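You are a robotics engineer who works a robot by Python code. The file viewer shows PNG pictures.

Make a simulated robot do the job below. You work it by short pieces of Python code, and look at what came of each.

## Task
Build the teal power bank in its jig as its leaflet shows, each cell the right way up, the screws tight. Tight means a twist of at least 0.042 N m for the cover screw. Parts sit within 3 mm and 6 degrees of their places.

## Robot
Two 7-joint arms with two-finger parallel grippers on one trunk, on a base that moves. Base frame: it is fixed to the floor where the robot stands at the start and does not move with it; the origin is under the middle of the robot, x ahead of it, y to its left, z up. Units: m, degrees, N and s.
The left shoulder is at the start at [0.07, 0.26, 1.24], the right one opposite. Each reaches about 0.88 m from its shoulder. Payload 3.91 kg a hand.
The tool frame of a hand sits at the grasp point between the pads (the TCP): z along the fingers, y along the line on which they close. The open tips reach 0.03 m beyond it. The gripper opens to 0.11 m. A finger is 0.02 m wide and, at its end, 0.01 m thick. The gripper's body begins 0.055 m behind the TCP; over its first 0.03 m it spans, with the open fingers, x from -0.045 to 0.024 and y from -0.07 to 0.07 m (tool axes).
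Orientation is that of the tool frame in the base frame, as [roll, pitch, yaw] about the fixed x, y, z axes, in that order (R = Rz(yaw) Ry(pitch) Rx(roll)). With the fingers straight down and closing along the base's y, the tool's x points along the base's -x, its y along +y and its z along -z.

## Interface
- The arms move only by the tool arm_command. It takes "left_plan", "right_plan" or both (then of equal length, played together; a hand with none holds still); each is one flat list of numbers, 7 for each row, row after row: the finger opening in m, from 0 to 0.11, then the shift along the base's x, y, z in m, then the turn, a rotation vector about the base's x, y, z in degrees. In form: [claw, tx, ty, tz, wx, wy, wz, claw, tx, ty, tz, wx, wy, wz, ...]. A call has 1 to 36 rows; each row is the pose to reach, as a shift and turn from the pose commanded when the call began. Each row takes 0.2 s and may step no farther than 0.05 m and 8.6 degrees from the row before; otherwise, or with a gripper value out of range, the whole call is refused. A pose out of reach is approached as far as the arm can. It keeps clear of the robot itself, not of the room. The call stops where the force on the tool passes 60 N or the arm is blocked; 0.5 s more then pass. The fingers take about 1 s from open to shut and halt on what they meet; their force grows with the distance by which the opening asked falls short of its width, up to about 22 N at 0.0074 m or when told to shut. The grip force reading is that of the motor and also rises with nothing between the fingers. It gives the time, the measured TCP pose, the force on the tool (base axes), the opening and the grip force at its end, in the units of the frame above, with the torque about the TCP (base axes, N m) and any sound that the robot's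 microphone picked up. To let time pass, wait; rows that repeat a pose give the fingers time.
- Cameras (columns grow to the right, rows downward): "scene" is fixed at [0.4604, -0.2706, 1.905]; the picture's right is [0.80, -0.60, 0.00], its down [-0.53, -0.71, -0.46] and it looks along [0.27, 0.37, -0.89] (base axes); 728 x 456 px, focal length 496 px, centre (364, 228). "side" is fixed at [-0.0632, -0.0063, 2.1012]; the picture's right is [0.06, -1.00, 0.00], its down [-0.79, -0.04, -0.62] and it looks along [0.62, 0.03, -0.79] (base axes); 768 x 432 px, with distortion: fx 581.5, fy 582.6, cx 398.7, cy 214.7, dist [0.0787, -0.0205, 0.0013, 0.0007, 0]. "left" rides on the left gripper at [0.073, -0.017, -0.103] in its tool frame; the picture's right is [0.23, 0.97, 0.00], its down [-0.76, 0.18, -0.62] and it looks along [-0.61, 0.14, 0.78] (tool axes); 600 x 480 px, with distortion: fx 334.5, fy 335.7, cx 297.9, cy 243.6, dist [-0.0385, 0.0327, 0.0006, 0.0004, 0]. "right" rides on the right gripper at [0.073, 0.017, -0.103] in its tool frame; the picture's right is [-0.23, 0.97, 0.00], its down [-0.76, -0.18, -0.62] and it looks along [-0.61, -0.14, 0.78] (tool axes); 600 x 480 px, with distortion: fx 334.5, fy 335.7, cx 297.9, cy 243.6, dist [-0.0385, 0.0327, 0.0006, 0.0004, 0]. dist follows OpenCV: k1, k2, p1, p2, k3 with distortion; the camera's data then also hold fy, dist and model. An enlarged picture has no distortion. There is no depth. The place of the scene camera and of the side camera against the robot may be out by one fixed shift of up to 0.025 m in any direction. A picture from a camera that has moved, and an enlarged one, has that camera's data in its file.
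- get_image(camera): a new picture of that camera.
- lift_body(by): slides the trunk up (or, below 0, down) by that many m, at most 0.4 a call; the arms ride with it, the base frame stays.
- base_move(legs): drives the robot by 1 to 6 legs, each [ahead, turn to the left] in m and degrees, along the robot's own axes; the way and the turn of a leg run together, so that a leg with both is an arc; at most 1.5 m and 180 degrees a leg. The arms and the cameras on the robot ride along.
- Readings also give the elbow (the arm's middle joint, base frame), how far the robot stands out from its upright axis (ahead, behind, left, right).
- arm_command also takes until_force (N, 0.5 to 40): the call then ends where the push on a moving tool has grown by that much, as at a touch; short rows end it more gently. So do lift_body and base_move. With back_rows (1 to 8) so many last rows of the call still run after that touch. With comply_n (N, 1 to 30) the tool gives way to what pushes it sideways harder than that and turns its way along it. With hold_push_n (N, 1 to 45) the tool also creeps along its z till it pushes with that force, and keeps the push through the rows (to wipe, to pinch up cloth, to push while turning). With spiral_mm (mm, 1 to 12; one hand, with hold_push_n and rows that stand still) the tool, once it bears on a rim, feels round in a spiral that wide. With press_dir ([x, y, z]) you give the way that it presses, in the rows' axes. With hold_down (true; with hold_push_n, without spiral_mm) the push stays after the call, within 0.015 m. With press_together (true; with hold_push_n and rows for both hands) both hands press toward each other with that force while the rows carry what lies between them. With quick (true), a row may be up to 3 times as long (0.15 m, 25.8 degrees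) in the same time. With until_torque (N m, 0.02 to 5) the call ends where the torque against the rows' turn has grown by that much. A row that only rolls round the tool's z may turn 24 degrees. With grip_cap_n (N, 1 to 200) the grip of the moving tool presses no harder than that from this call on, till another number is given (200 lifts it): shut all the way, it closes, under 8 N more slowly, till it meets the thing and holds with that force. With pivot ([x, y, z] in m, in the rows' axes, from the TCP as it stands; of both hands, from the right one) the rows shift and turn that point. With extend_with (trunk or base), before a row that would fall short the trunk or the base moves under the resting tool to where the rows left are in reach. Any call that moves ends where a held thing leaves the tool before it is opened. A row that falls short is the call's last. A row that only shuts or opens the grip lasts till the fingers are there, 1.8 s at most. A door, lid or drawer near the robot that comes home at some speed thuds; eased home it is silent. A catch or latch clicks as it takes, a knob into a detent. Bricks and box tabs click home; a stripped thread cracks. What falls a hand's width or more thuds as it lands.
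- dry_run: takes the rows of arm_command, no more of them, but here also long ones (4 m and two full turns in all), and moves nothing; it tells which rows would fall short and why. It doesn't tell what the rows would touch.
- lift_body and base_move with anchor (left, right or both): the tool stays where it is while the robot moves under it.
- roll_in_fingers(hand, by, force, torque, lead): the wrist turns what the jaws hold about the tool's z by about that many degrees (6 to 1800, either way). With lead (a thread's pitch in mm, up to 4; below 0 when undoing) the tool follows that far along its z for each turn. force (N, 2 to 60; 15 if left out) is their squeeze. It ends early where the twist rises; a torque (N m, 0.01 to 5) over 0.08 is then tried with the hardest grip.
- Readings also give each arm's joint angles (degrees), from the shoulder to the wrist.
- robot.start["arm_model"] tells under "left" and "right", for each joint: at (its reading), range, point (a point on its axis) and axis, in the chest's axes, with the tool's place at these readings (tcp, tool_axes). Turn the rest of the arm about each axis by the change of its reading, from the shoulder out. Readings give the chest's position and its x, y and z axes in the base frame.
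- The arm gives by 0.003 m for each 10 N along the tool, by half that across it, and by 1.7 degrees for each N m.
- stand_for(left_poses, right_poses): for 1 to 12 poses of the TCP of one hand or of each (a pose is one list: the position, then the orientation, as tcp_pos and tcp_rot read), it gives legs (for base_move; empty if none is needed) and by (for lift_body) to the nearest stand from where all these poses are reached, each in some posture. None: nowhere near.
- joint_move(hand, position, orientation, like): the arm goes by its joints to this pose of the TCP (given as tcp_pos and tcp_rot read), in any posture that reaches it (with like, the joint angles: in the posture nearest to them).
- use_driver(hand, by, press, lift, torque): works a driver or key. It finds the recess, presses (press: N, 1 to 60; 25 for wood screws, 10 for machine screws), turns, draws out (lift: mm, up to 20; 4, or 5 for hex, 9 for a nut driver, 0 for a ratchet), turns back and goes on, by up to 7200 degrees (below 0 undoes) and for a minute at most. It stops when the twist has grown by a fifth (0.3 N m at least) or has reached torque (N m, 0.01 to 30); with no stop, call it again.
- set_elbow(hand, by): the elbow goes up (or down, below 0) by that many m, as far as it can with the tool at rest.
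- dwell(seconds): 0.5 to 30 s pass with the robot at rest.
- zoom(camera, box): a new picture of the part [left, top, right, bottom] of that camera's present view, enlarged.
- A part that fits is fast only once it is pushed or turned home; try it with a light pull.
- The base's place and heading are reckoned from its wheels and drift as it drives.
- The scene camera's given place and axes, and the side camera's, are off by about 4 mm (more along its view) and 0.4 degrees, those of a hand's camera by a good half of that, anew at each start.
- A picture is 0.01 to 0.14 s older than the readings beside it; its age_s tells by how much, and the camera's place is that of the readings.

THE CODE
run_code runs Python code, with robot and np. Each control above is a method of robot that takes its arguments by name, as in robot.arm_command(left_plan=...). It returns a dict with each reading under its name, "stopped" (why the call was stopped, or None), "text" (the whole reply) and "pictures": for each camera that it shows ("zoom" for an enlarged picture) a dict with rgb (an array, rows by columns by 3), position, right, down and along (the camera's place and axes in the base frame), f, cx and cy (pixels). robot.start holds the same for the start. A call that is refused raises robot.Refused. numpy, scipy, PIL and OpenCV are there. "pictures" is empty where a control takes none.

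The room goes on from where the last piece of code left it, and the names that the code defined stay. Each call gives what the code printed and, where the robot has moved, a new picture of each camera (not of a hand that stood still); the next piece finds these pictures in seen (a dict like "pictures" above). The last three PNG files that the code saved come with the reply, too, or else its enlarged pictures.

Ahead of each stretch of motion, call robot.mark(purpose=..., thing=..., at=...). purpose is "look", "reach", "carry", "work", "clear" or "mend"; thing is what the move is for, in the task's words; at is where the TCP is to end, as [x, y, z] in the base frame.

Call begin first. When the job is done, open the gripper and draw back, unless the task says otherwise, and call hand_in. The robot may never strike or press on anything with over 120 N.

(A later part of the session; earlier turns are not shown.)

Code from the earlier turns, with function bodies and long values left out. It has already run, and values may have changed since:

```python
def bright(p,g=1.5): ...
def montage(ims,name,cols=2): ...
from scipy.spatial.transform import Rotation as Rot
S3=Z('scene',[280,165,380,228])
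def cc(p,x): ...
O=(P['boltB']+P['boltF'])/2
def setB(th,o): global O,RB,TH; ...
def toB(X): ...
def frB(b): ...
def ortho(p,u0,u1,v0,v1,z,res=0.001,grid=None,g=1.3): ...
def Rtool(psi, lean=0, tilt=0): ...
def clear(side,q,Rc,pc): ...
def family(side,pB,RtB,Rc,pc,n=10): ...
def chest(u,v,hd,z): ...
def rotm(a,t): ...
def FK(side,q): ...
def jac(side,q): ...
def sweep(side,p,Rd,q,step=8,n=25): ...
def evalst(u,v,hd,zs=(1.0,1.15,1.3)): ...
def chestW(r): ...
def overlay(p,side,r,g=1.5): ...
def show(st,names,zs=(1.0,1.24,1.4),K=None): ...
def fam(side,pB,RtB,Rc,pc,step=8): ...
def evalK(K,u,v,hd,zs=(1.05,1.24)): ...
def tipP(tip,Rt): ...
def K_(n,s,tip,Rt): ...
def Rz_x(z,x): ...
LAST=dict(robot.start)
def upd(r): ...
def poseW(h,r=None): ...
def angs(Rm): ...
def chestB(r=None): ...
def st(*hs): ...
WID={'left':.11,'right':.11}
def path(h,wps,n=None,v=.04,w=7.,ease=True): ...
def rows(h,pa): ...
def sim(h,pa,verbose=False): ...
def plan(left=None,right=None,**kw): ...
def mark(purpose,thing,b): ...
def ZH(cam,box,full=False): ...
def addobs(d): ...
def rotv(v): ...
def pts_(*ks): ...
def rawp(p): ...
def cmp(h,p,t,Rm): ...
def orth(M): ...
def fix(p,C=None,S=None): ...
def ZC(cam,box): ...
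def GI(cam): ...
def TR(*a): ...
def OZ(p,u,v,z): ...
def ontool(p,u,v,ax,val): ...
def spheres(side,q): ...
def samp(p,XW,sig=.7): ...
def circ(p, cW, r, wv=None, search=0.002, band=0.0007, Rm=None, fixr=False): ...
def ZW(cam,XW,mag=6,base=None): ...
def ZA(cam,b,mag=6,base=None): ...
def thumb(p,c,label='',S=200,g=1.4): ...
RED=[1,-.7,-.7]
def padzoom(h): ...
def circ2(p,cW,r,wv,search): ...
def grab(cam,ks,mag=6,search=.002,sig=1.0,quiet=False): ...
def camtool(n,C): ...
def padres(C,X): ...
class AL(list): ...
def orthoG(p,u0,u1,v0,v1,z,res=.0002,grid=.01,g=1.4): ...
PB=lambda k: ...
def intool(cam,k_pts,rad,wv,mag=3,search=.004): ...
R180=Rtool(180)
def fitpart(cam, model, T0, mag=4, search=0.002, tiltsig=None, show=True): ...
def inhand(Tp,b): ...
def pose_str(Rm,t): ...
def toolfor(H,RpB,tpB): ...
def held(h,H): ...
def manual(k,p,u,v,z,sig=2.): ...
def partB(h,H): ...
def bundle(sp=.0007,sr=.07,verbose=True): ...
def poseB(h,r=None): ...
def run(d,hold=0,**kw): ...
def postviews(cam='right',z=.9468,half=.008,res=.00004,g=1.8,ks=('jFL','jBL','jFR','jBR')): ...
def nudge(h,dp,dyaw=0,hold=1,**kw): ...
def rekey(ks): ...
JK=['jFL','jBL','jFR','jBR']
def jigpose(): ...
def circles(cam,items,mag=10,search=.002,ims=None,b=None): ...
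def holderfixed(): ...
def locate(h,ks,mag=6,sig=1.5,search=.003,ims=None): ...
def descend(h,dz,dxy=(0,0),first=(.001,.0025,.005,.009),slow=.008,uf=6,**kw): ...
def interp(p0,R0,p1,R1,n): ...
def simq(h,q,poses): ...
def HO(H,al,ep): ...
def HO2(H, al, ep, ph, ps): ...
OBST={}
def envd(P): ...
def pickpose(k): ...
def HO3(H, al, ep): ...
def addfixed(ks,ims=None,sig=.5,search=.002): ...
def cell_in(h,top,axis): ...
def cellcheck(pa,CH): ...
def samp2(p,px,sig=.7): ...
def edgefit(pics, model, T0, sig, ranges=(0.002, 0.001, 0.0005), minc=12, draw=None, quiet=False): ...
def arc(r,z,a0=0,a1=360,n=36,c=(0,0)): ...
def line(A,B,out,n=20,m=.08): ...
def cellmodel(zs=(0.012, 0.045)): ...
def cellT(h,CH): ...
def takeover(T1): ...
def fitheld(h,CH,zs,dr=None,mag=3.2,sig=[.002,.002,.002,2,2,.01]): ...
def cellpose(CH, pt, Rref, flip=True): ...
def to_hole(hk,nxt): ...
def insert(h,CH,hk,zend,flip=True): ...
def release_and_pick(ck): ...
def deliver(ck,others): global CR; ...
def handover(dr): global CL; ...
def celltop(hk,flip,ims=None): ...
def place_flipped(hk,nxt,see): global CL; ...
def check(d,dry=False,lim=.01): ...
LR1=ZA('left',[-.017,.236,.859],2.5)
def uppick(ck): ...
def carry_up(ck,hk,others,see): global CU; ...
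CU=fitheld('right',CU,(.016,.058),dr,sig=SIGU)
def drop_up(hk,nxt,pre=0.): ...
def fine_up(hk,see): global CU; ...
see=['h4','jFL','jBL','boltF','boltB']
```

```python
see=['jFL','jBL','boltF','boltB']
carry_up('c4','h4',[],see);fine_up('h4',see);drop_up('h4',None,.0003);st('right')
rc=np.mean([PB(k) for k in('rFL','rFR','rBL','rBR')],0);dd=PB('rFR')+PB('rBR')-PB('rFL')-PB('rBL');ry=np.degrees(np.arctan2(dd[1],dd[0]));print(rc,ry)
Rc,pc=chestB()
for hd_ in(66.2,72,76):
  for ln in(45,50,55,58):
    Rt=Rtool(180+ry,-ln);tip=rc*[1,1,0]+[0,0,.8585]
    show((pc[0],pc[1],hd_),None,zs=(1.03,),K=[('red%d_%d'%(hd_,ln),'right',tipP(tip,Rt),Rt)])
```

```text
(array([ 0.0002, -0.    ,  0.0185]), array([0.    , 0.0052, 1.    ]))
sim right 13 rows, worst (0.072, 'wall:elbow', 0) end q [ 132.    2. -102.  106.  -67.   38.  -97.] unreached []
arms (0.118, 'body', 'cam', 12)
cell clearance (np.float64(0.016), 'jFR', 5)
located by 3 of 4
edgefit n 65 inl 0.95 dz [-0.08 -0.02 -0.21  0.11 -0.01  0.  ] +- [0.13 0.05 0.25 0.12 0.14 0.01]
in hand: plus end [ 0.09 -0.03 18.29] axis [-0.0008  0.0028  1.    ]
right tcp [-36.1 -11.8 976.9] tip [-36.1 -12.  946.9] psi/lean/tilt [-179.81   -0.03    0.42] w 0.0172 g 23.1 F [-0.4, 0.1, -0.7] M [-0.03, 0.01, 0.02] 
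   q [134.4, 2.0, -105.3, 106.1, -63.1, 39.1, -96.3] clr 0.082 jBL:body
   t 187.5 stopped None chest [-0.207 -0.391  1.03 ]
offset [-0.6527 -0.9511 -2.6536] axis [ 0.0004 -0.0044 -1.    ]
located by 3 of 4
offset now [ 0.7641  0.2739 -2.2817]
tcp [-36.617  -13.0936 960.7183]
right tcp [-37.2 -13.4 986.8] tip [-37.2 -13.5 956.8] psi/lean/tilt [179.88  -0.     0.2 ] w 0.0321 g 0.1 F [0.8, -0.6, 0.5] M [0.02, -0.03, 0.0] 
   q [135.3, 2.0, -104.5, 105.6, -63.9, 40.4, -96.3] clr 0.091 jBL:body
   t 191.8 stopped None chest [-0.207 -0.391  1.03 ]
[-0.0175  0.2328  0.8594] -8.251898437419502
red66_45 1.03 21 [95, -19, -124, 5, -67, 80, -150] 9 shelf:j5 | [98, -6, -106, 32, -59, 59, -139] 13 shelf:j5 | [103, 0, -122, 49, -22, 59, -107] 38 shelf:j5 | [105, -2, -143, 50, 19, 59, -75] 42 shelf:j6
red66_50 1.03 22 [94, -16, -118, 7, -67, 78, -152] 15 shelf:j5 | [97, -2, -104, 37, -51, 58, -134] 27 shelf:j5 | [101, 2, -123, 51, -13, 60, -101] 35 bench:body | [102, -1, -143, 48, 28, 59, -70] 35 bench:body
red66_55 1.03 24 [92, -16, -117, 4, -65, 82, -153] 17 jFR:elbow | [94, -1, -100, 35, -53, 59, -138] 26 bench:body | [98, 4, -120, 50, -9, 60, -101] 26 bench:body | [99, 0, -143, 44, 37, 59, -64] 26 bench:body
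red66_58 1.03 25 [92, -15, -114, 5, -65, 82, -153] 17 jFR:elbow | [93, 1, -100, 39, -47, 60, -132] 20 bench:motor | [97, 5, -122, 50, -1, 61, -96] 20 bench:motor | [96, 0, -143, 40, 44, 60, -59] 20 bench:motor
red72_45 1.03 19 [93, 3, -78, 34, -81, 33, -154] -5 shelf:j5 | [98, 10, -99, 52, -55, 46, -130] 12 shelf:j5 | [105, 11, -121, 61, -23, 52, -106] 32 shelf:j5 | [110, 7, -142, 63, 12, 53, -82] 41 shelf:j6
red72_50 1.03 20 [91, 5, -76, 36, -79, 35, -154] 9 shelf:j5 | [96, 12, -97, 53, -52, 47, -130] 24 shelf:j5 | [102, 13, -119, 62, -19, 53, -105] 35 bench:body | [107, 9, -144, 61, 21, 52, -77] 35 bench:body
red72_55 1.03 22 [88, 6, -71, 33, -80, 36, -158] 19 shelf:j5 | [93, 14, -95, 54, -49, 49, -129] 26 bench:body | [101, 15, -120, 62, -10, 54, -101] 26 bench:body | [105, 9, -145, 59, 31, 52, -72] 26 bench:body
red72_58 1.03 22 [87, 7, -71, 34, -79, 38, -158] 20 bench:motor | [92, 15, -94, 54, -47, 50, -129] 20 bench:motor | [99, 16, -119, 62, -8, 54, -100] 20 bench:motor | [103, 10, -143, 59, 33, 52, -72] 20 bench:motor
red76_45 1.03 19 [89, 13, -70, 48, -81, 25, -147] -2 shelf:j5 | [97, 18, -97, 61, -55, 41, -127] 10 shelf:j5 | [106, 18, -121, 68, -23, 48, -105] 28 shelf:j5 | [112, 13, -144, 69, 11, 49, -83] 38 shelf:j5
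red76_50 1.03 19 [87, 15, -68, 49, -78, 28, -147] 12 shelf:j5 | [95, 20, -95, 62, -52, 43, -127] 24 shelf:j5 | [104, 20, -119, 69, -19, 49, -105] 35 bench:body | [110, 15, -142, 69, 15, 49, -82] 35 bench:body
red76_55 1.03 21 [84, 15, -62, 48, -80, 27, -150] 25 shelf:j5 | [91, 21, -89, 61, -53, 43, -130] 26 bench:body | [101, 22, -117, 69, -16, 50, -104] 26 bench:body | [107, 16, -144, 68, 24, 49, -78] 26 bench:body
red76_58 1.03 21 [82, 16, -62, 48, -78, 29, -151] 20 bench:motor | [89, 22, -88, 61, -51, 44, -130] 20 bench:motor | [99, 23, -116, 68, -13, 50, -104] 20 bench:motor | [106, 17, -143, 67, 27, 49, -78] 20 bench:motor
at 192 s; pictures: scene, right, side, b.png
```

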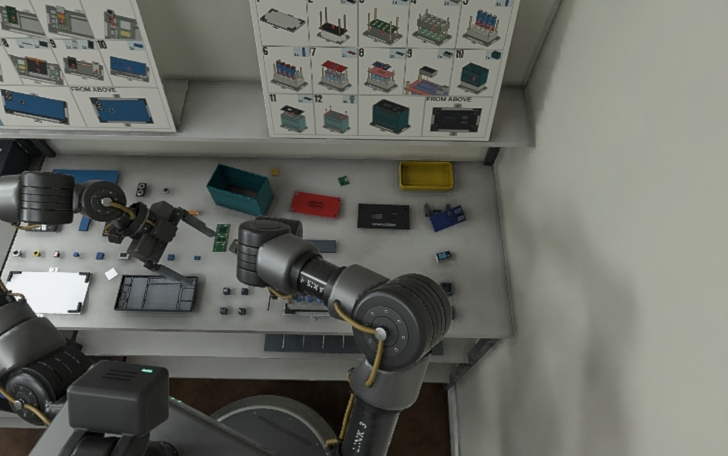

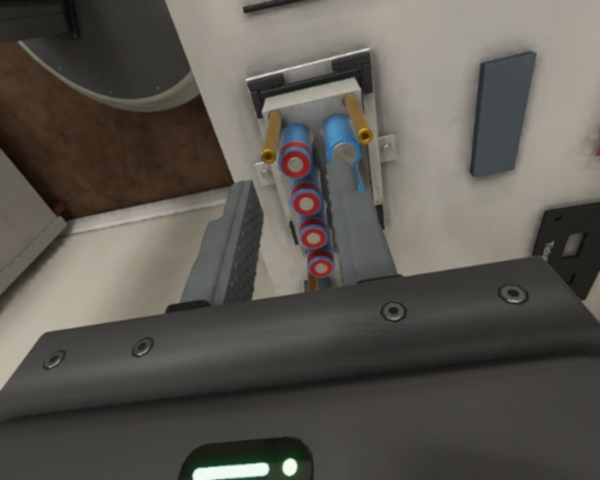

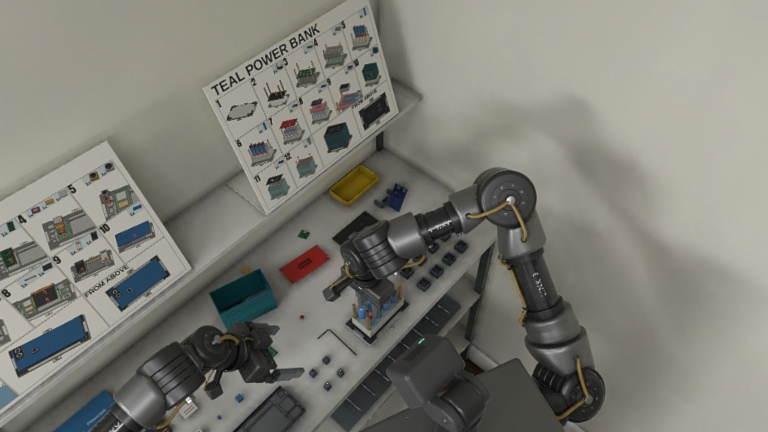

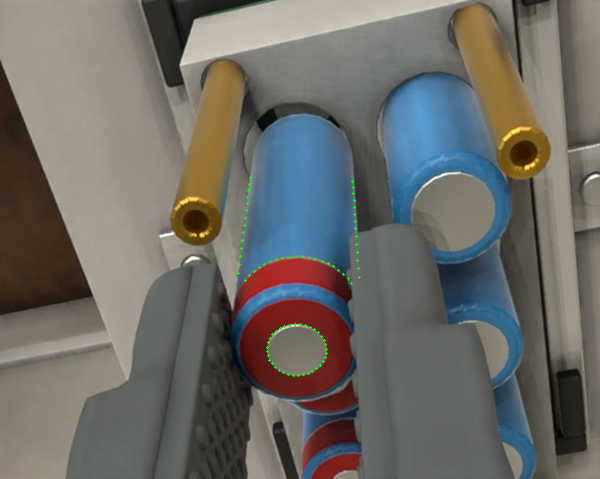

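```python
OBST['inh4']=(PB('h4')*[1,1,0]+[-.009,-.009,.85],PB('h4')*[1,1,0]+[.009,.009,.927])
OBST['tray']=(np.array([.185,.285,.85]),np.array([.325,.37,.875]));OBST['blue']=(np.array([.245,.165,.85]),np.array([.35,.245,.875]))
LR=50;XC=np.array([-.0096,0,.03])
def cornerP(c,Rt): return np.array(c)-Rt@XC
Rr=Rtool(180+ry,-LR);e1=np.array([np.cos(np.radians(ry)),np.sin(np.radians(ry)),0])
cg=rc*[1,1,0]-e1*.0013+[0,0,.8508];pg=cornerP(cg,Rr)
p,Rm=poseB('right')
W1=[([-.03,.02,1.0],Rtool(178,-8),.05),(cornerP([-.02,.12,.92],Rtool(174,-42)),Rtool(174,-42),.075),(pg+[0,-.02,.03],Rr),(pg+[0,0,.02],Rr,.075,.02)]
d=plan(right=W1);check(d,True);sim('right',d['right'],True)
Rj=Rtool(180,-LR)
W2=W1+[(pg,Rr),(pg+[0,0,.025],Rr),(pg+[0,-.08,.05],Rr),(cornerP([0,.09,.97],Rj),Rj),(cornerP([0,0,.97],Rj),Rj),(cornerP([0,0,.92],Rj),Rj)]
sim('right',path('right',W2)[len(d['right']):],True)
```

```text
sim right 12 rows, worst (0.03, 'shelf:j6', 8) end q [ 100.    1. -111.   47.  -35.   59. -117.] unreached []
arms (0.128, 'body', 'cam', 0)
dry: every row is in reach
0 [ 134.    3. -105.  103.  -63.   41.  -98.] (0.09854727655416554, 'jFL:body')
1 [ 132.    6. -106.   98.  -61.   42. -101.] (0.1051070113836112, 'jBR:body')
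2 [ 128.    9. -105.   96.  -57.   41. -102.] (0.08902123336196965, 'jBR:body')
3 [ 124.   11. -105.   94.  -54.   40. -103.] (0.07119965407689996, 'jBR:body')
4 [ 119.   13. -104.   91.  -51.   40. -105.] (0.0547068375055624, 'jBR:body')
5 [ 115.   15. -104.   88.  -47.   40. -106.] (0.043283505644759794, 'jBR:body')
6 [ 111.   16. -103.   85.  -43.   42. -108.] (0.03995556601484428, 'jBR:body')
7 [ 107.   14. -104.   76.  -41.   44. -111.] (0.0483101899532214, 'shelf:j6')
8 [ 104.   10. -106.   67.  -39.   49. -114.] (0.03030792114073439, 'shelf:j6')
9 [ 101.    5. -108.   55.  -36.   54. -116.] (0.03030701747697482, 'shelf:j6')
10 [ 101.    3. -110.   49.  -35.   57. -117.] (0.0333359925370019, 'shelf:j6')
11 [ 100.    1. -111.   47.  -35.   59. -117.] (0.031135301699628894, 'shelf:j5')
sim right 12 rows, worst (0.03, 'shelf:j6', 8) end q [ 100.    1. -111.   47.  -35.   59. -117.] unreached []
0 [ 102.   10. -105.   65.  -37.   49. -114.] (0.035247455275749344, 'shelf:j6')
1 [ 103.   17. -101.   77.  -38.   43. -111.] (0.054422770325381765, 'shelf:cam')
2 [ 106.   19. -100.   81.  -40.   46. -111.] (0.0472481473758773, 'jBR:body')
3 [ 109.   22.  -99.   84.  -41.   50. -112.] (0.05740084654134015, 'jBR:body')
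4 [ 111.   26.  -97.   91.  -42.   49. -110.] (0.04607724435516113, 'wall:elbow')
5 [ 110.   31.  -94.  101.  -42.   45. -106.] (0.024298427470339827, 'wall:elbow')
6 [ 109.   35.  -93.  108.  -41.   42. -103.] (0.008614607538450107, 'wall:elbow')
7 [ 107.   35.  -95.  109.  -40.   39. -105.] (0.006181581085675673, 'wall:elbow')
8 [ 105.   35.  -95.  110.  -40.   38. -106.] (0.005339167547447225, 'wall:elbow')
sim right 9 rows, worst (0.005, 'wall:elbow', 8) end q [ 105.   35.  -95.  110.  -40.   38. -106.] unreached []
at 192 s; pictures: scene, side
```

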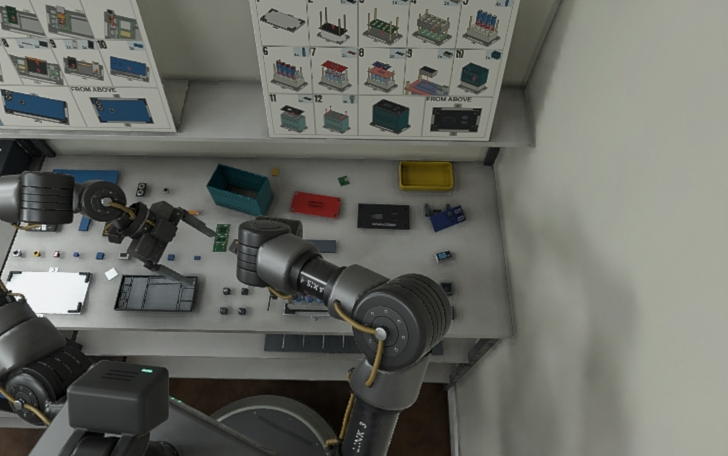

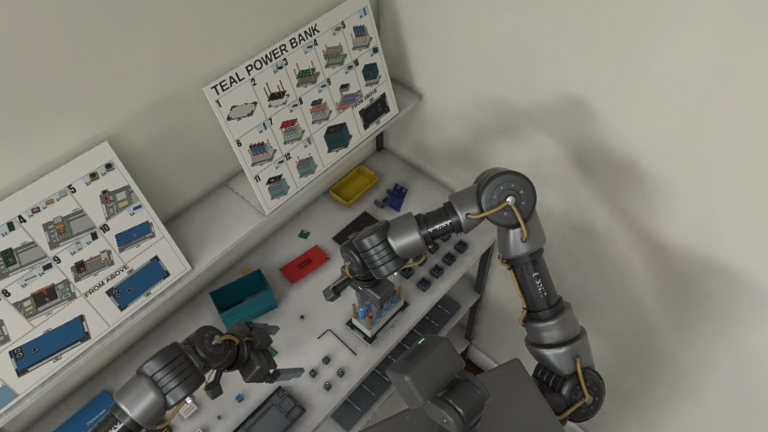

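```python
def fingercheck(pa,skip=()):
    w=(9,'',0)
    for i,(p,Rm,wd) in enumerate(pa):
        P_=np.array([p+Rm@[x,sy*(wd/2+.006),z] for sy in(-1,1) for x in(-.005,.005) for z in(.025,.012,0,-.015,-.03,-.045)])
        for k,dd in envd(P_).items():
            if k not in skip and k!='bench' and dd.min()-.008<w[0]: w=(round(float(dd.min()-.008),3),k,i)
    print('finger clearance',w)
fingercheck(d['right'])
Rc,pc=chestB();p,Rm=poseB('right');q=np.array(LAST['right_joint angles'])
F=sweep('right',Rc.T@(p-pc),Rc.T@Rm,q,6)
pa=path('right',W2)
for f in F:
    el=Rc@FK('right',f)[2][3]+pc;q2,w,m=simq('right',f,[x[:2] for x in pa]);print(np.round(f),np.round(el,3),'->',np.round(q2),'%.3f %s'%w,round(m))
```

```text
finger clearance (0.008, 'jBL', 3)
[ 126.    3.  -92.  103.  -81.   35. -101.] [ 0.171 -0.145  1.253] -> [  92.   33.  -73.  108.  -61.   34. -112.] 0.008 wall:elbow 4
[ 129.    3.  -95.  104.  -77.   37. -100.] [ 0.168 -0.153  1.264] -> [  95.   34.  -78.  108.  -56.   35. -111.] 0.008 wall:elbow 8
[131.   3. -98. 105. -72.  38. -99.] [ 0.164 -0.16   1.275] -> [  98.   34.  -83.  109.  -51.   36. -109.] 0.008 wall:elbow 13
[ 133.    2. -101.  105.  -68.   39.  -98.] [ 0.159 -0.168  1.285] -> [ 101.   35.  -88.  109.  -47.   37. -108.] 0.007 wall:elbow 17
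[ 135.    2. -104.  106.  -64.   40.  -96.] [ 0.153 -0.175  1.294] -> [ 104.   35.  -93.  110.  -42.   38. -107.] 0.006 wall:elbow 21
[ 138.    2. -108.  106.  -60.   41.  -95.] [ 0.148 -0.183  1.303] -> [ 107.   35.  -98.  110.  -38.   38. -106.] 0.005 wall:elbow 25
[ 140.    1. -111.  106.  -55.   42.  -94.] [ 0.141 -0.19   1.312] -> [ 110.   34. -102.  110.  -33.   39. -104.] 0.006 wall:elbow 25
[ 142.    0. -114.  107.  -51.   43.  -93.] [ 0.134 -0.197  1.32 ] -> [ 112.   34. -107.  110.  -29.   39. -103.] 0.008 wall:elbow 25
[ 144.   -0. -117.  107.  -46.   44.  -92.] [ 0.126 -0.204  1.327] -> [ 115.   33. -111.  110.  -25.   40. -102.] 0.010 wall:elbow 24
[ 146.   -1. -120.  107.  -42.   45.  -90.] [ 0.117 -0.211  1.334] -> [ 117.   32. -115.  111.  -20.   40. -101.] 0.013 wall:elbow 23
[ 148.   -2. -123.  108.  -37.   45.  -89.] [ 0.108 -0.217  1.34 ] -> [ 119.   32. -120.  111.  -16.   40. -100.] 0.017 wall:elbow 22
[ 150.   -3. -126.  108.  -33.   46.  -87.] [ 0.098 -0.223  1.345] -> [ 122.   30. -124.  111.  -12.   40.  -98.] 0.021 wall:elbow 20
[ 151.   -5. -129.  108.  -28.   46.  -86.] [ 0.088 -0.229  1.35 ] -> [ 124.   29. -128.  111.   -7.   41.  -97.] 0.022 jFR:body 17
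[ 153.   -6. -131.  108.  -24.   47.  -85.] [ 0.078 -0.234  1.354] -> [ 126.   28. -132.  111.   -3.   41.  -96.] 0.022 jFR:body 14
[ 155.   -7. -134.  109.  -19.   47.  -83.] [ 0.067 -0.239  1.358] -> [ 127.   26. -135.  111.    2.   41.  -94.] 0.022 jFR:body 11
[ 156.   -9. -137.  109.  -15.   47.  -82.] [ 0.056 -0.244  1.36 ] -> [ 129.   25. -139.  111.    6.   41.  -93.] 0.022 jFR:body 8
[ 158.  -10. -140.  109.  -10.   47.  -80.] [ 0.044 -0.248  1.362] -> [ 131.   23. -143.  111.   10.   41.  -92.] 0.022 jFR:body 4
[ 159.  -12. -143.  109.   -5.   47.  -79.] [ 0.033 -0.251  1.364] -> [ 132.   21. -146.  111.   15.   40.  -91.] 0.022 jFR:body 1
at 192 s; pictures: none, as the robot has not moved
```

```python
mark('reach','red board',pg)
pre=poseB('right')[0]
r=upd(robot.set_elbow(hand='right',by=0.055));st('right');print(toB(r['right_elbow']))
W1=[([-.025,.03,1.0],Rtool(178,-10),.05),(cornerP([-.015,.085,.955],Rtool(176,-30)),Rtool(176,-30),.065),(cornerP([-.02,.135,.915],Rtool(174,-45)),Rtool(174,-45),.075),(pg+[0,-.02,.03],Rr),(pg+[0,0,.018],Rr,.075,.02)]
d=plan(right=W1);check(d,True,.015);fingercheck(d['right'])
run(d);st('right');print(toB(LAST['right_elbow']))
```

```text
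right tcp [-37.4 -14.9 986.1] tip [-37.4 -15.  956.1] psi/lean/tilt [179.88  -0.     0.2 ] w 0.0321 g 0.0 F [0.0, -0.4, 0.0] M [0.01, 0.02, -0.03] 
   q [149.7, -3.5, -125.7, 108.3, -32.7, 45.7, -87.1] clr 0.091 jBL:body
   t 193.1 stopped None chest [-0.207 -0.391  1.03 ]
[ 0.1003 -0.2263  1.3429]
sim right 12 rows, worst (0.032, 'shelf:j6', 9) end q [ 103.    2. -124.   52.   -9.   60.  -97.] unreached []
arms (0.128, 'body', 'cam', 0)
dry: every row is in reach
finger clearance (0.013, 'jBL', 0)
right tcp [ -1.8 232.6 898. ] tip [-24.6 236.  878.7] psi/lean/tilt [171.56 -50.1    0.04] w 0.0746 g 0.1 F [-1.5, 0.2, -0.2] M [-0.01, 0.02, 0.02] 
   q [102.8, 2.0, -123.2, 51.0, -10.2, 60.2, -97.7] clr 0.036 shelf:j6
   t 196.3 stopped None chest [-0.207 -0.391  1.03 ]
[ 0.1985 -0.0836  1.0995]
at 196 s; pictures: scene, right, side
```

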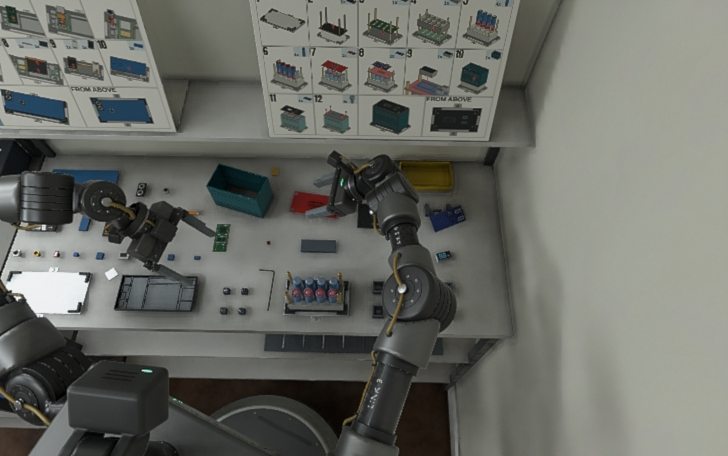

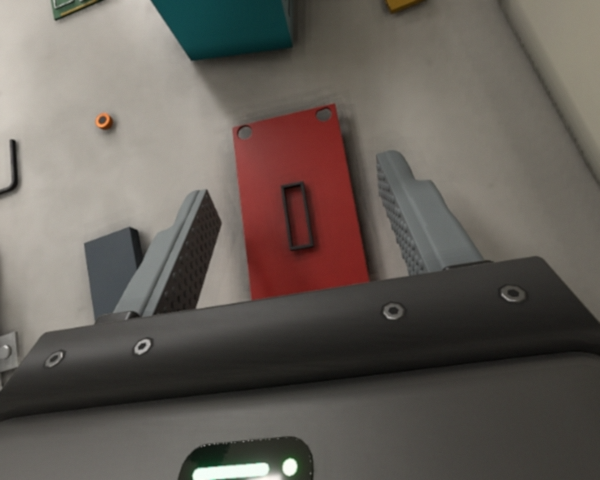

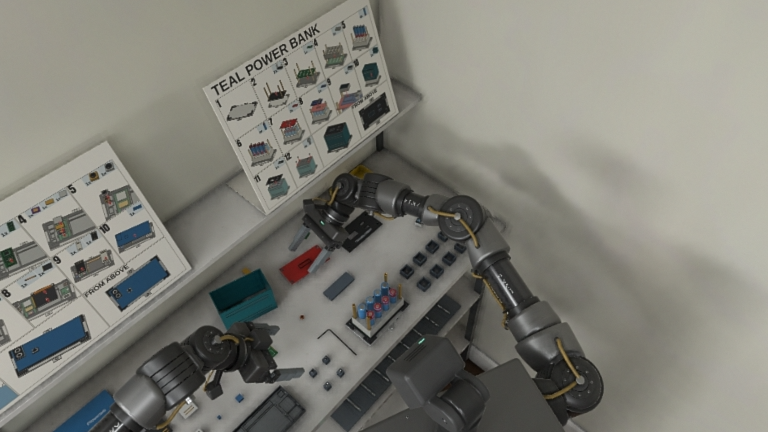

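```python
celltop('h4',False);rekey(JK);addfixed(JK);locate('right',['orange'],8,1.5,.003);pts_(*JK)
def rect(a,b,z,wv,c=(0,0),n=(16,8),sides='FBLR',sg=1):
    x,y=c;o=[]
    if 'F' in sides:o.append((*line([x-a,y-b,z],[x+a,y-b,z],[0,-sg,0],n[0]),wv))
    if 'B' in sides:o.append((*line([x-a,y+b,z],[x+a,y+b,z],[0,sg,0],n[0]),wv))
    if 'L' in sides:o.append((*line([x-a,y-b,z],[x-a,y+b,z],[-sg,0,0],n[1]),wv))
    if 'R' in sides:o.append((*line([x+a,y-b,z],[x+a,y+b,z],[sg,0,0],n[1]),wv))
    return o
def plate_sil(p,Rm,t,a,b,th,wv,n=(20,10)):
    # silhouette of a thin plate: far edges at the top, near edges at the bottom
    c=Rm.T@(p['position']-t);o=[]
    for s,near in(('F',c[1]<-b),('B',c[1]>b),('L',c[0]<-a),('R',c[0]>a)): o+=rect(a,b,-th if near else 0,wv,n=n,sides=s)
    return o
def hole_sil(p,Rm,t,cx,cy,r,th,wv,n=24):
    c=Rm.T@(p['position']-t)-[cx,cy,0];X,Tn,D=arc(r,0,n=n,c=(cx,cy));far=(D@c)<0;X[far,2]=-th
    keep=np.abs(D[:,:2]@c[:2]/np.hypot(c[0],c[1]))>.35;return (X[keep],Tn[keep],D[keep],wv)
def redmodel(p,Rm,t):
    o=plate_sil(p,Rm,t,.0575,.0285,.0016,[-1,.7,.7])
    return o+[hole_sil(p,Rm,t,x,y,.00415,.0016,RED) for x in(-.053,.053) for y in(-.022,.022)]
Tr=(RB@Rot.from_euler('z',ry,degrees=True).as_matrix(),frB(rc));dr=[]
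Qr=ZA('right',rc-[.01,0,0],2.2);Sr=ZA('scene',rc,10);Dr=ZA('side',rc,10)
Tr=edgefit([Qr],redmodel,Tr,[.003,.003,.001,.3,.3,2],draw=dr);print(pose_str(RB.T@Tr[0],toB(Tr[1])))
Tr2=edgefit([Sr,Dr],redmodel,Tr,[.003,.003,.001,.3,.3,2],draw=dr);print(pose_str(RB.T@Tr2[0],toB(Tr2[1])))
def orthoP(p,Tp,x0,x1,y0,y1,z,res=.0001,grid=.005,g=1.5):
    global O,RB
    sO,sR=O.copy(),RB.copy();O=Tp[1].copy();RB=Tp[0].copy()
    try: return ortho(fix(p),x0,x1,y0,y1,z,res,grid,g)
    finally: O,RB=sO,sR
Qs=ZA('right',rc,5)
montage([dr[0],dr[1]],'a.png');montage([orthoP(x,Tr,-.025,.025,-.012,.012,z) for z in(0,.004) for x in(Qs,LR1,S3)],'b.png',3)
```

```text
h4 top [-36.4 -13.7 928. ] off [ 0.4 -0.5]
{'jFL': 2, 'jBL': 2, 'jFR': 2, 'jBR': 2}
located by 1 of 1
jFL [-51.8 -22.5 948. ]; jBL [-51.9  21.5 948. ]; jFR [ 54.2 -22.3 947.8]; jBR [ 54.1  21.8 947.7]; 
edgefit n 82 inl 0.78 dz [ 1.35  0.52  2.5  -0.08  0.04  0.01] +- [0.18 0.04 0.21 0.19 0.22 0.07]
[-16.04 233.09 861.87] rpy [-0.08  0.04 -8.24]
edgefit n 199 inl 0.59 dz [-1.46 -0.95 -1.84  0.55  0.14  0.09] +- [0.04 0.1  0.16 0.1  0.11 0.07]
[-17.63 232.36 860.03] rpy [ 0.47  0.18 -8.14]
at 196 s; pictures: a.png, b.png
```

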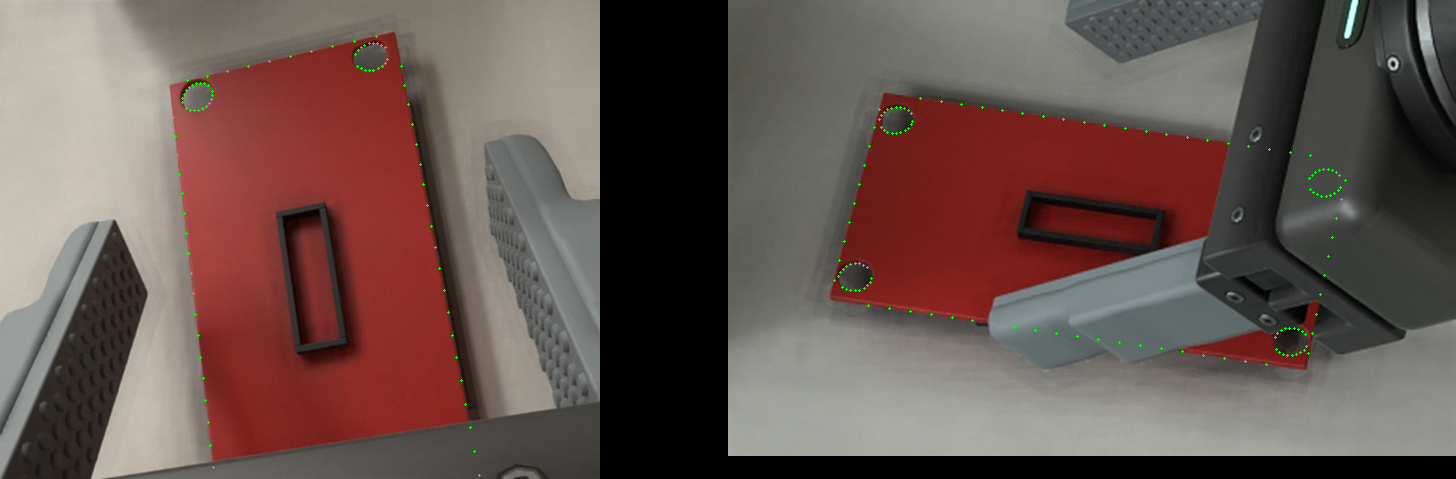

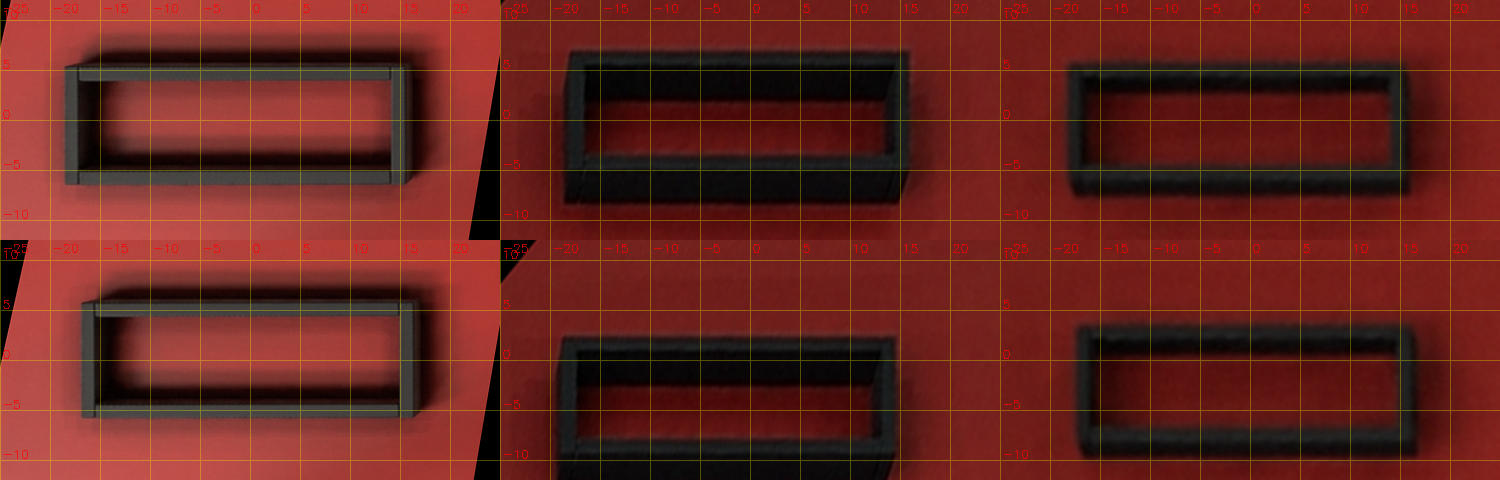

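```python
ZT=.8495
def redmodel(p,Rm,t):
    o=plate_sil(p,Rm,t,.0579,.0289,.0016,[-1,.7,.7])
    return o+[hole_sil(p,Rm,t,x,y,.00415,.0016,RED) for x in(-.053,.053) for y in(-.022,.022)]
dr=[];Tr=edgefit([Qr],redmodel,Tr2,[.003,.003,.001,.3,.3,2],draw=dr);print(pose_str(RB.T@Tr[0],toB(Tr[1])))
Tr2=edgefit([Sr,Dr,fix(LR1)],redmodel,Tr,[.003,.003,.001,.3,.3,2],draw=dr);print(pose_str(RB.T@Tr2[0],toB(Tr2[1])))
rc=toB(Tr[1]);ry=Rot.from_matrix(RB.T@Tr[0]).as_euler('xyz',degrees=True)[2]
Rr=Rtool(180+ry,-LR);cg=rc-e1*.0013+[0,0,-.008];pg=cornerP(cg,Rr);print(cg)
assert cg[2]>.851
r=run({'right':path('right',[(pg,Rr,.07,.008)])+[(pg,Rr,.062),(pg,Rr,.045)]},hold=2);st('right')
Qr=ZA('right',rc-[.015,0,0],2.0);Tr=edgefit([Qr],redmodel,Tr,[.003,.003,.002,1,1,2],draw=dr);HR=inhand(Tr,Qr);print(pose_str(RB.T@Tr[0],toB(Tr[1])))
montage([dr[0],dr[-1]],'a.png')
```

```text
edgefit n 82 inl 0.84 dz [ 0.61  0.65 -0.02 -0.22  0.12 -0.14] +- [0.17 0.04 0.2  0.19 0.22 0.07]
[-16.93 232.91 860.01] rpy [ 0.25  0.3  -8.28]
edgefit n 287 inl 0.70 dz [-0.48 -0.5  -0.13 -0.46 -0.12  0.12] +- [0.03 0.07 0.09 0.08 0.08 0.06]
[-17.48 232.49 859.89] rpy [-0.2   0.18 -8.16]
[-0.0182  0.2331  0.852 ]
right tcp [ -1.8 230.8 878.6] tip [-24.6 233.9 859.4] psi/lean/tilt [172.28 -50.1   -0.16] w 0.0569 g 21.9 F [0.3, 0.5, 0.3] M [-0.01, -0.01, 0.04] 
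   q [101.3, 2.0, -124.0, 51.2, -9.3, 59.2, -99.0] clr 0.034 bench:body
   t 198.7 stopped None chest [-0.207 -0.391  1.03 ]
edgefit n 80 inl 0.81 dz [-1.63  0.12  0.41  0.43  0.29  0.21] +- [0.2  0.05 0.2  0.22 0.28 0.07]
[-18.53 233.26 860.43] rpy [ 0.69  0.58 -8.07]
at 199 s; pictures: scene, right, side, a.png
```

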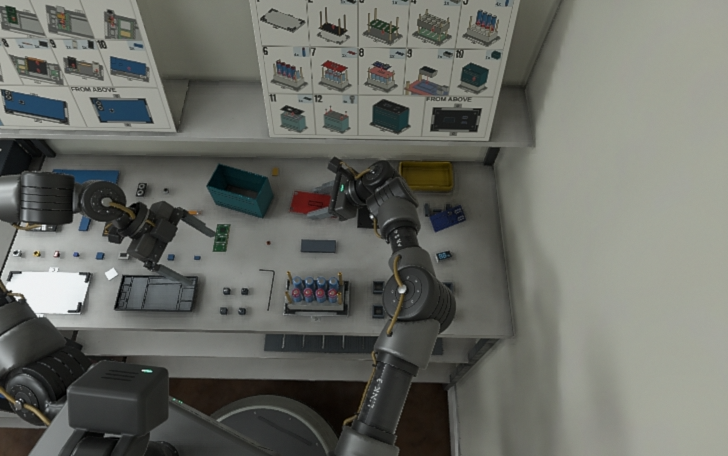

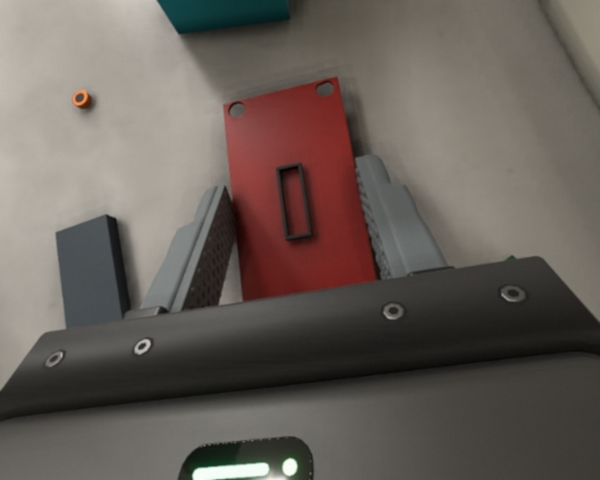

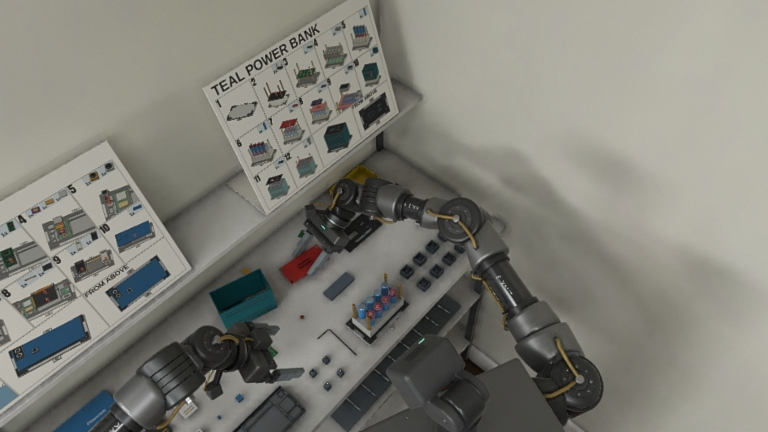

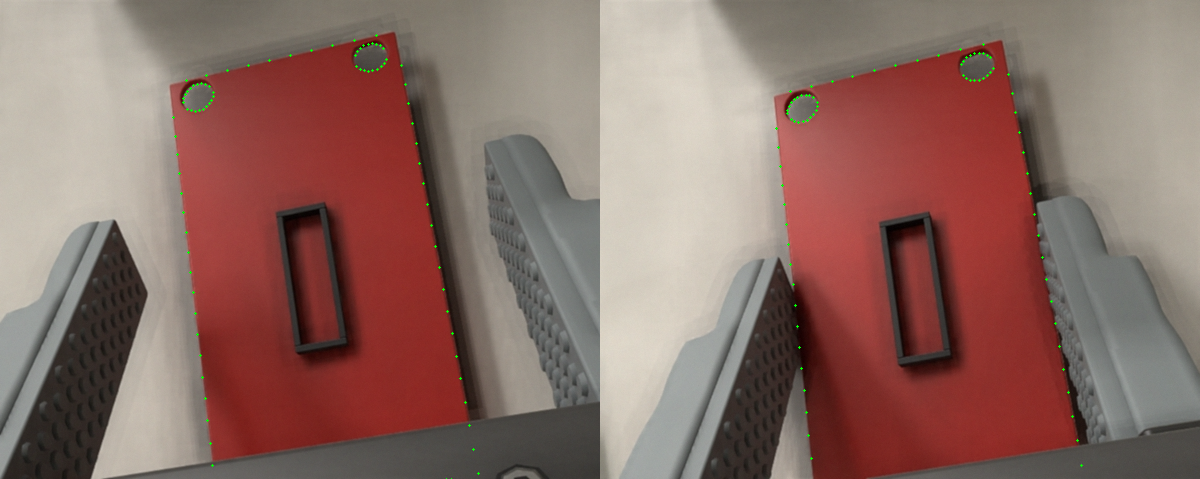

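```python
p,Rm=poseB('right');HR=(Rm.T@Rot.from_euler('z',-8.1,degrees=True).as_matrix(),HR[1])
JC,RJ=jigpose();tp,Rt=toolfor(HR,RJ,JC+[0,0,.0056]);print(JC,tp,angs(Rt))
mark('carry','red board',tp-[0,0,.024])
d=plan(right=[(p+[0,0,.02],Rm,None,.012),(p+[0,-.06,.04],Rm),([tp[0],.10,tp[2]+.018],Rt),(tp+[0,0.005,.022],Rt),(tp+[0,0,.014],Rt,None,.01),(tp,Rt,None,.006)],v=.035);check(d,True,.012)
run(d,hold=1);st('right');print(toB(LAST['right_elbow']))
o,ps=postviews(z=JC[2]);o2,ps2=postviews('side',z=JC[2]);o3,ps3=postviews('scene',z=JC[2]);montage(o[:2]+o2+o3[:2],'a.png',4)
montage([bright(ZA('left',[0,0,.95],5),1.8)],'b.png',1)
```

```text
[ 0.0011 -0.0003  0.9479] [ 0.0175 -0.0003  0.9716] [-179.5062  -50.101    -0.1646]
sim right 14 rows, worst (0.021, 'wall:elbow', 13) end q [ 123.   31. -121.  110.  -14.   43.  -97.] unreached []
arms (0.268, 'body', 'cam', 4)
dry: every row is in reach
right tcp [ 18.7  -0.4 970.6] tip [ -4.2  -0.4 951.3] psi/lean/tilt [-179.85  -49.9    -0.12] w 0.0569 g 21.9 F [-0.6, 0.0, -0.8] M [0.01, 0.01, 0.02] 
   q [123.7, 31.2, -122.0, 110.6, -12.6, 42.6, -96.5] clr 0.020 wall:elbow
   t 201.8 stopped None chest [-0.206 -0.39   1.029]
[ 0.335  -0.2345  1.2043]
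at 202 s; pictures: scene, right, side, a.png, b.png
```

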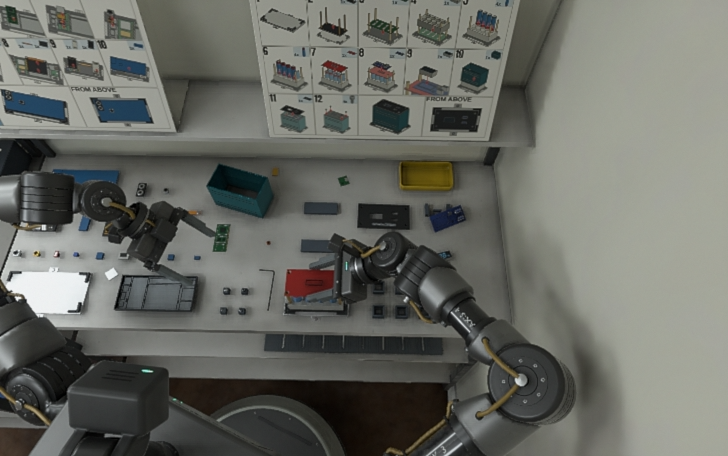

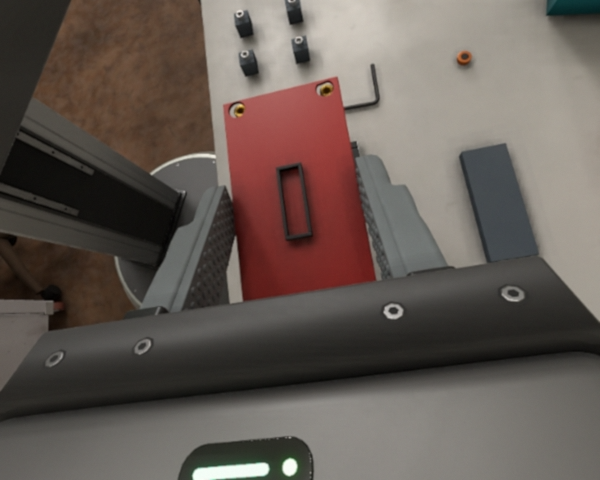

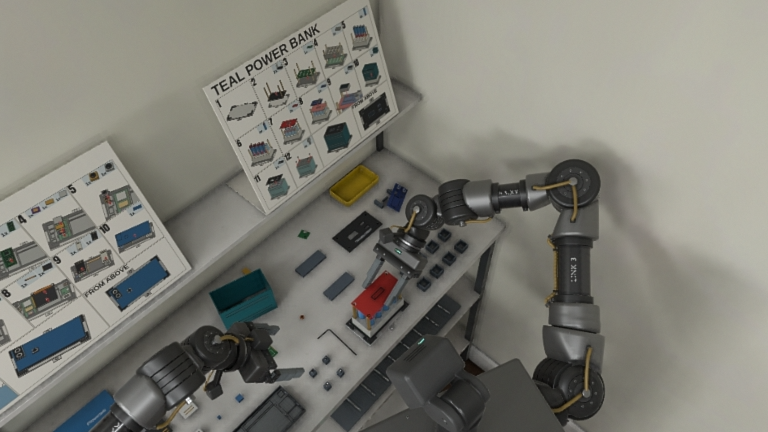

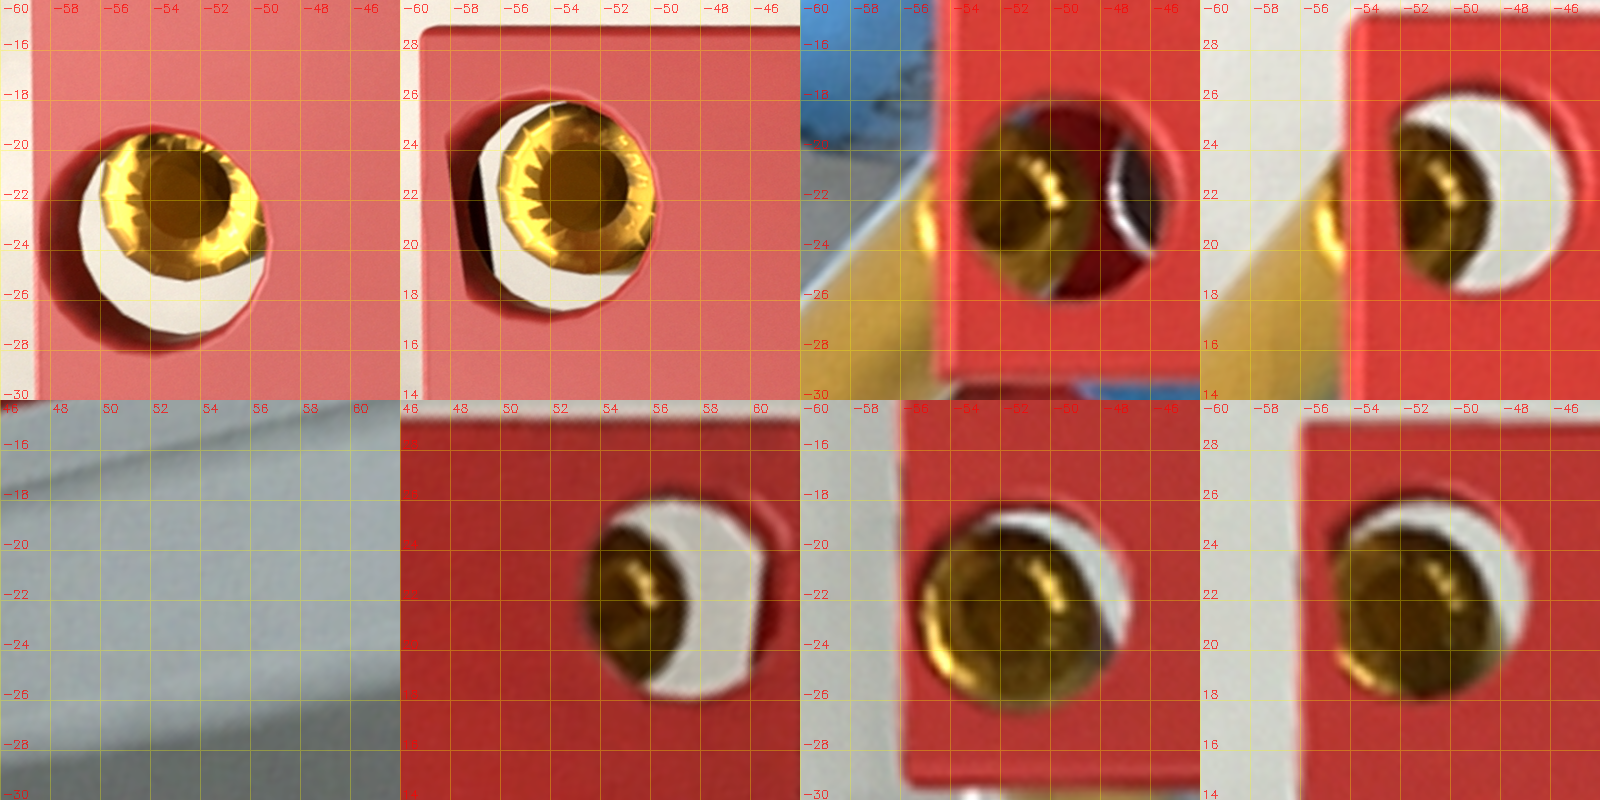

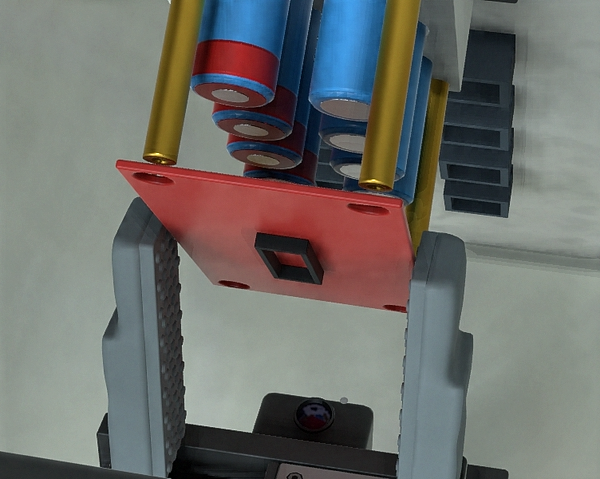

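```python
import inspect
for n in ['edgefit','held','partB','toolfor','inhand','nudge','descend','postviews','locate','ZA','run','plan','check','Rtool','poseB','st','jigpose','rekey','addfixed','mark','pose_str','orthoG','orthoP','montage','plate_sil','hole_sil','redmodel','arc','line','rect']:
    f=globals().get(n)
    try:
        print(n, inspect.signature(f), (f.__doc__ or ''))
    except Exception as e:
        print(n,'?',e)
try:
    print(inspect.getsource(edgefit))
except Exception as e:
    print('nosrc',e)
print(HR)
print(OBST.keys())
```

```text
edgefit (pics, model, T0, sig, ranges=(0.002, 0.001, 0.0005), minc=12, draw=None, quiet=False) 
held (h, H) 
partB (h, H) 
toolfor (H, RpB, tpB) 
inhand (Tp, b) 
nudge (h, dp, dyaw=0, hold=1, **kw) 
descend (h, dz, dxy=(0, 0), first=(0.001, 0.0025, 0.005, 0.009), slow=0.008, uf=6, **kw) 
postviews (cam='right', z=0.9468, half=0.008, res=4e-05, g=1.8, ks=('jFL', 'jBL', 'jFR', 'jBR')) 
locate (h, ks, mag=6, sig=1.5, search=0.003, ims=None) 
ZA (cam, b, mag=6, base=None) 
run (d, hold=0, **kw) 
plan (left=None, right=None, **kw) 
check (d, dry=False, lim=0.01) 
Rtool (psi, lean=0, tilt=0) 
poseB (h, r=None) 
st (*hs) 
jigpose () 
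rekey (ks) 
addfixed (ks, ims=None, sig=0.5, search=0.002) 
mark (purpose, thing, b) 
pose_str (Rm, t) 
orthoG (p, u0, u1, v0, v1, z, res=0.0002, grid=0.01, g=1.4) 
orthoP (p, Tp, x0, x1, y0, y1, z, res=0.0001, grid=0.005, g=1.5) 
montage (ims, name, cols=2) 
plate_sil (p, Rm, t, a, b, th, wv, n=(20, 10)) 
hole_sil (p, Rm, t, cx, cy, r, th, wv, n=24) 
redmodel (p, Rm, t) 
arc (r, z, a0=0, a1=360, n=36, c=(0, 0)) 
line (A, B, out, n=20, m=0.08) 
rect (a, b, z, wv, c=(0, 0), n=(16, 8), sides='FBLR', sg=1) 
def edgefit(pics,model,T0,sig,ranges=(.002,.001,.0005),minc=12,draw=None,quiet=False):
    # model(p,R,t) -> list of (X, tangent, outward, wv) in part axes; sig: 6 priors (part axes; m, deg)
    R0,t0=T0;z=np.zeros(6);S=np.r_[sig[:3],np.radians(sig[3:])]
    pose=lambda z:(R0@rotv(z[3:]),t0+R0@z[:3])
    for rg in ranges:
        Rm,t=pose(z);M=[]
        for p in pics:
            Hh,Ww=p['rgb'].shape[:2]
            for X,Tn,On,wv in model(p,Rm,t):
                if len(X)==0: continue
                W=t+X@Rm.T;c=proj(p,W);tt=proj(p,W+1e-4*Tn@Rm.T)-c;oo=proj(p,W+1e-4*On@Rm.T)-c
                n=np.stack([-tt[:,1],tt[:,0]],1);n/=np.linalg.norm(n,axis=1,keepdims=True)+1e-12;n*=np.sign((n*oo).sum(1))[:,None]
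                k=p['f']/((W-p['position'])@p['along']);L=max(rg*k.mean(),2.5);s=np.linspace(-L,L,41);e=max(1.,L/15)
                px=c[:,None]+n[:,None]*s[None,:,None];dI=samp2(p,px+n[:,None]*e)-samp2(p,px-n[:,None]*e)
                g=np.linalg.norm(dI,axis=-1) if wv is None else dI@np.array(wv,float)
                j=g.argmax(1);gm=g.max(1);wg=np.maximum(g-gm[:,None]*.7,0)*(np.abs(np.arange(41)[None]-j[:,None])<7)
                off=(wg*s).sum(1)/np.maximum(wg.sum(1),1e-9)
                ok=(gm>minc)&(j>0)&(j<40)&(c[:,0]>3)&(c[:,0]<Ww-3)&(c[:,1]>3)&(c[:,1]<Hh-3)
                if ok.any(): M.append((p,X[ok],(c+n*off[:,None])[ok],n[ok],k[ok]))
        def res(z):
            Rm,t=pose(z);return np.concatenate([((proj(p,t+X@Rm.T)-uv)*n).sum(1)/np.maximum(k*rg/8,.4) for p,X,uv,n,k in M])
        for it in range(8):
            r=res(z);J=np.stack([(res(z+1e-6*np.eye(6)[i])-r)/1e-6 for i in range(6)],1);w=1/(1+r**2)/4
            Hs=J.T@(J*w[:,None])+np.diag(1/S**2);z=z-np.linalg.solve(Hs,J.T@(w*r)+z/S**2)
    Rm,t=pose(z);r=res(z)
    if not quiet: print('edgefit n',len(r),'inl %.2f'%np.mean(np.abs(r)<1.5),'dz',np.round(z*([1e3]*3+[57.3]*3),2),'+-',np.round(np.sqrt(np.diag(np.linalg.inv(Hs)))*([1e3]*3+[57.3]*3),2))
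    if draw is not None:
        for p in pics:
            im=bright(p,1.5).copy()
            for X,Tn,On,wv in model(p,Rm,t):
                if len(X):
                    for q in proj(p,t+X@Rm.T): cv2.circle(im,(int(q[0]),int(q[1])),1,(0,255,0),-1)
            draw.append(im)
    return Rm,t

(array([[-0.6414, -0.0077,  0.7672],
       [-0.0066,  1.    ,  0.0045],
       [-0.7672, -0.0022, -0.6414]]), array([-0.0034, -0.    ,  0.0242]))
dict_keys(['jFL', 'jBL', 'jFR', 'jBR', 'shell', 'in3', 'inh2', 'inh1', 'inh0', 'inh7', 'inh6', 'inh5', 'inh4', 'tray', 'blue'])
at 202 s; pictures: none, as the robot has not moved
```

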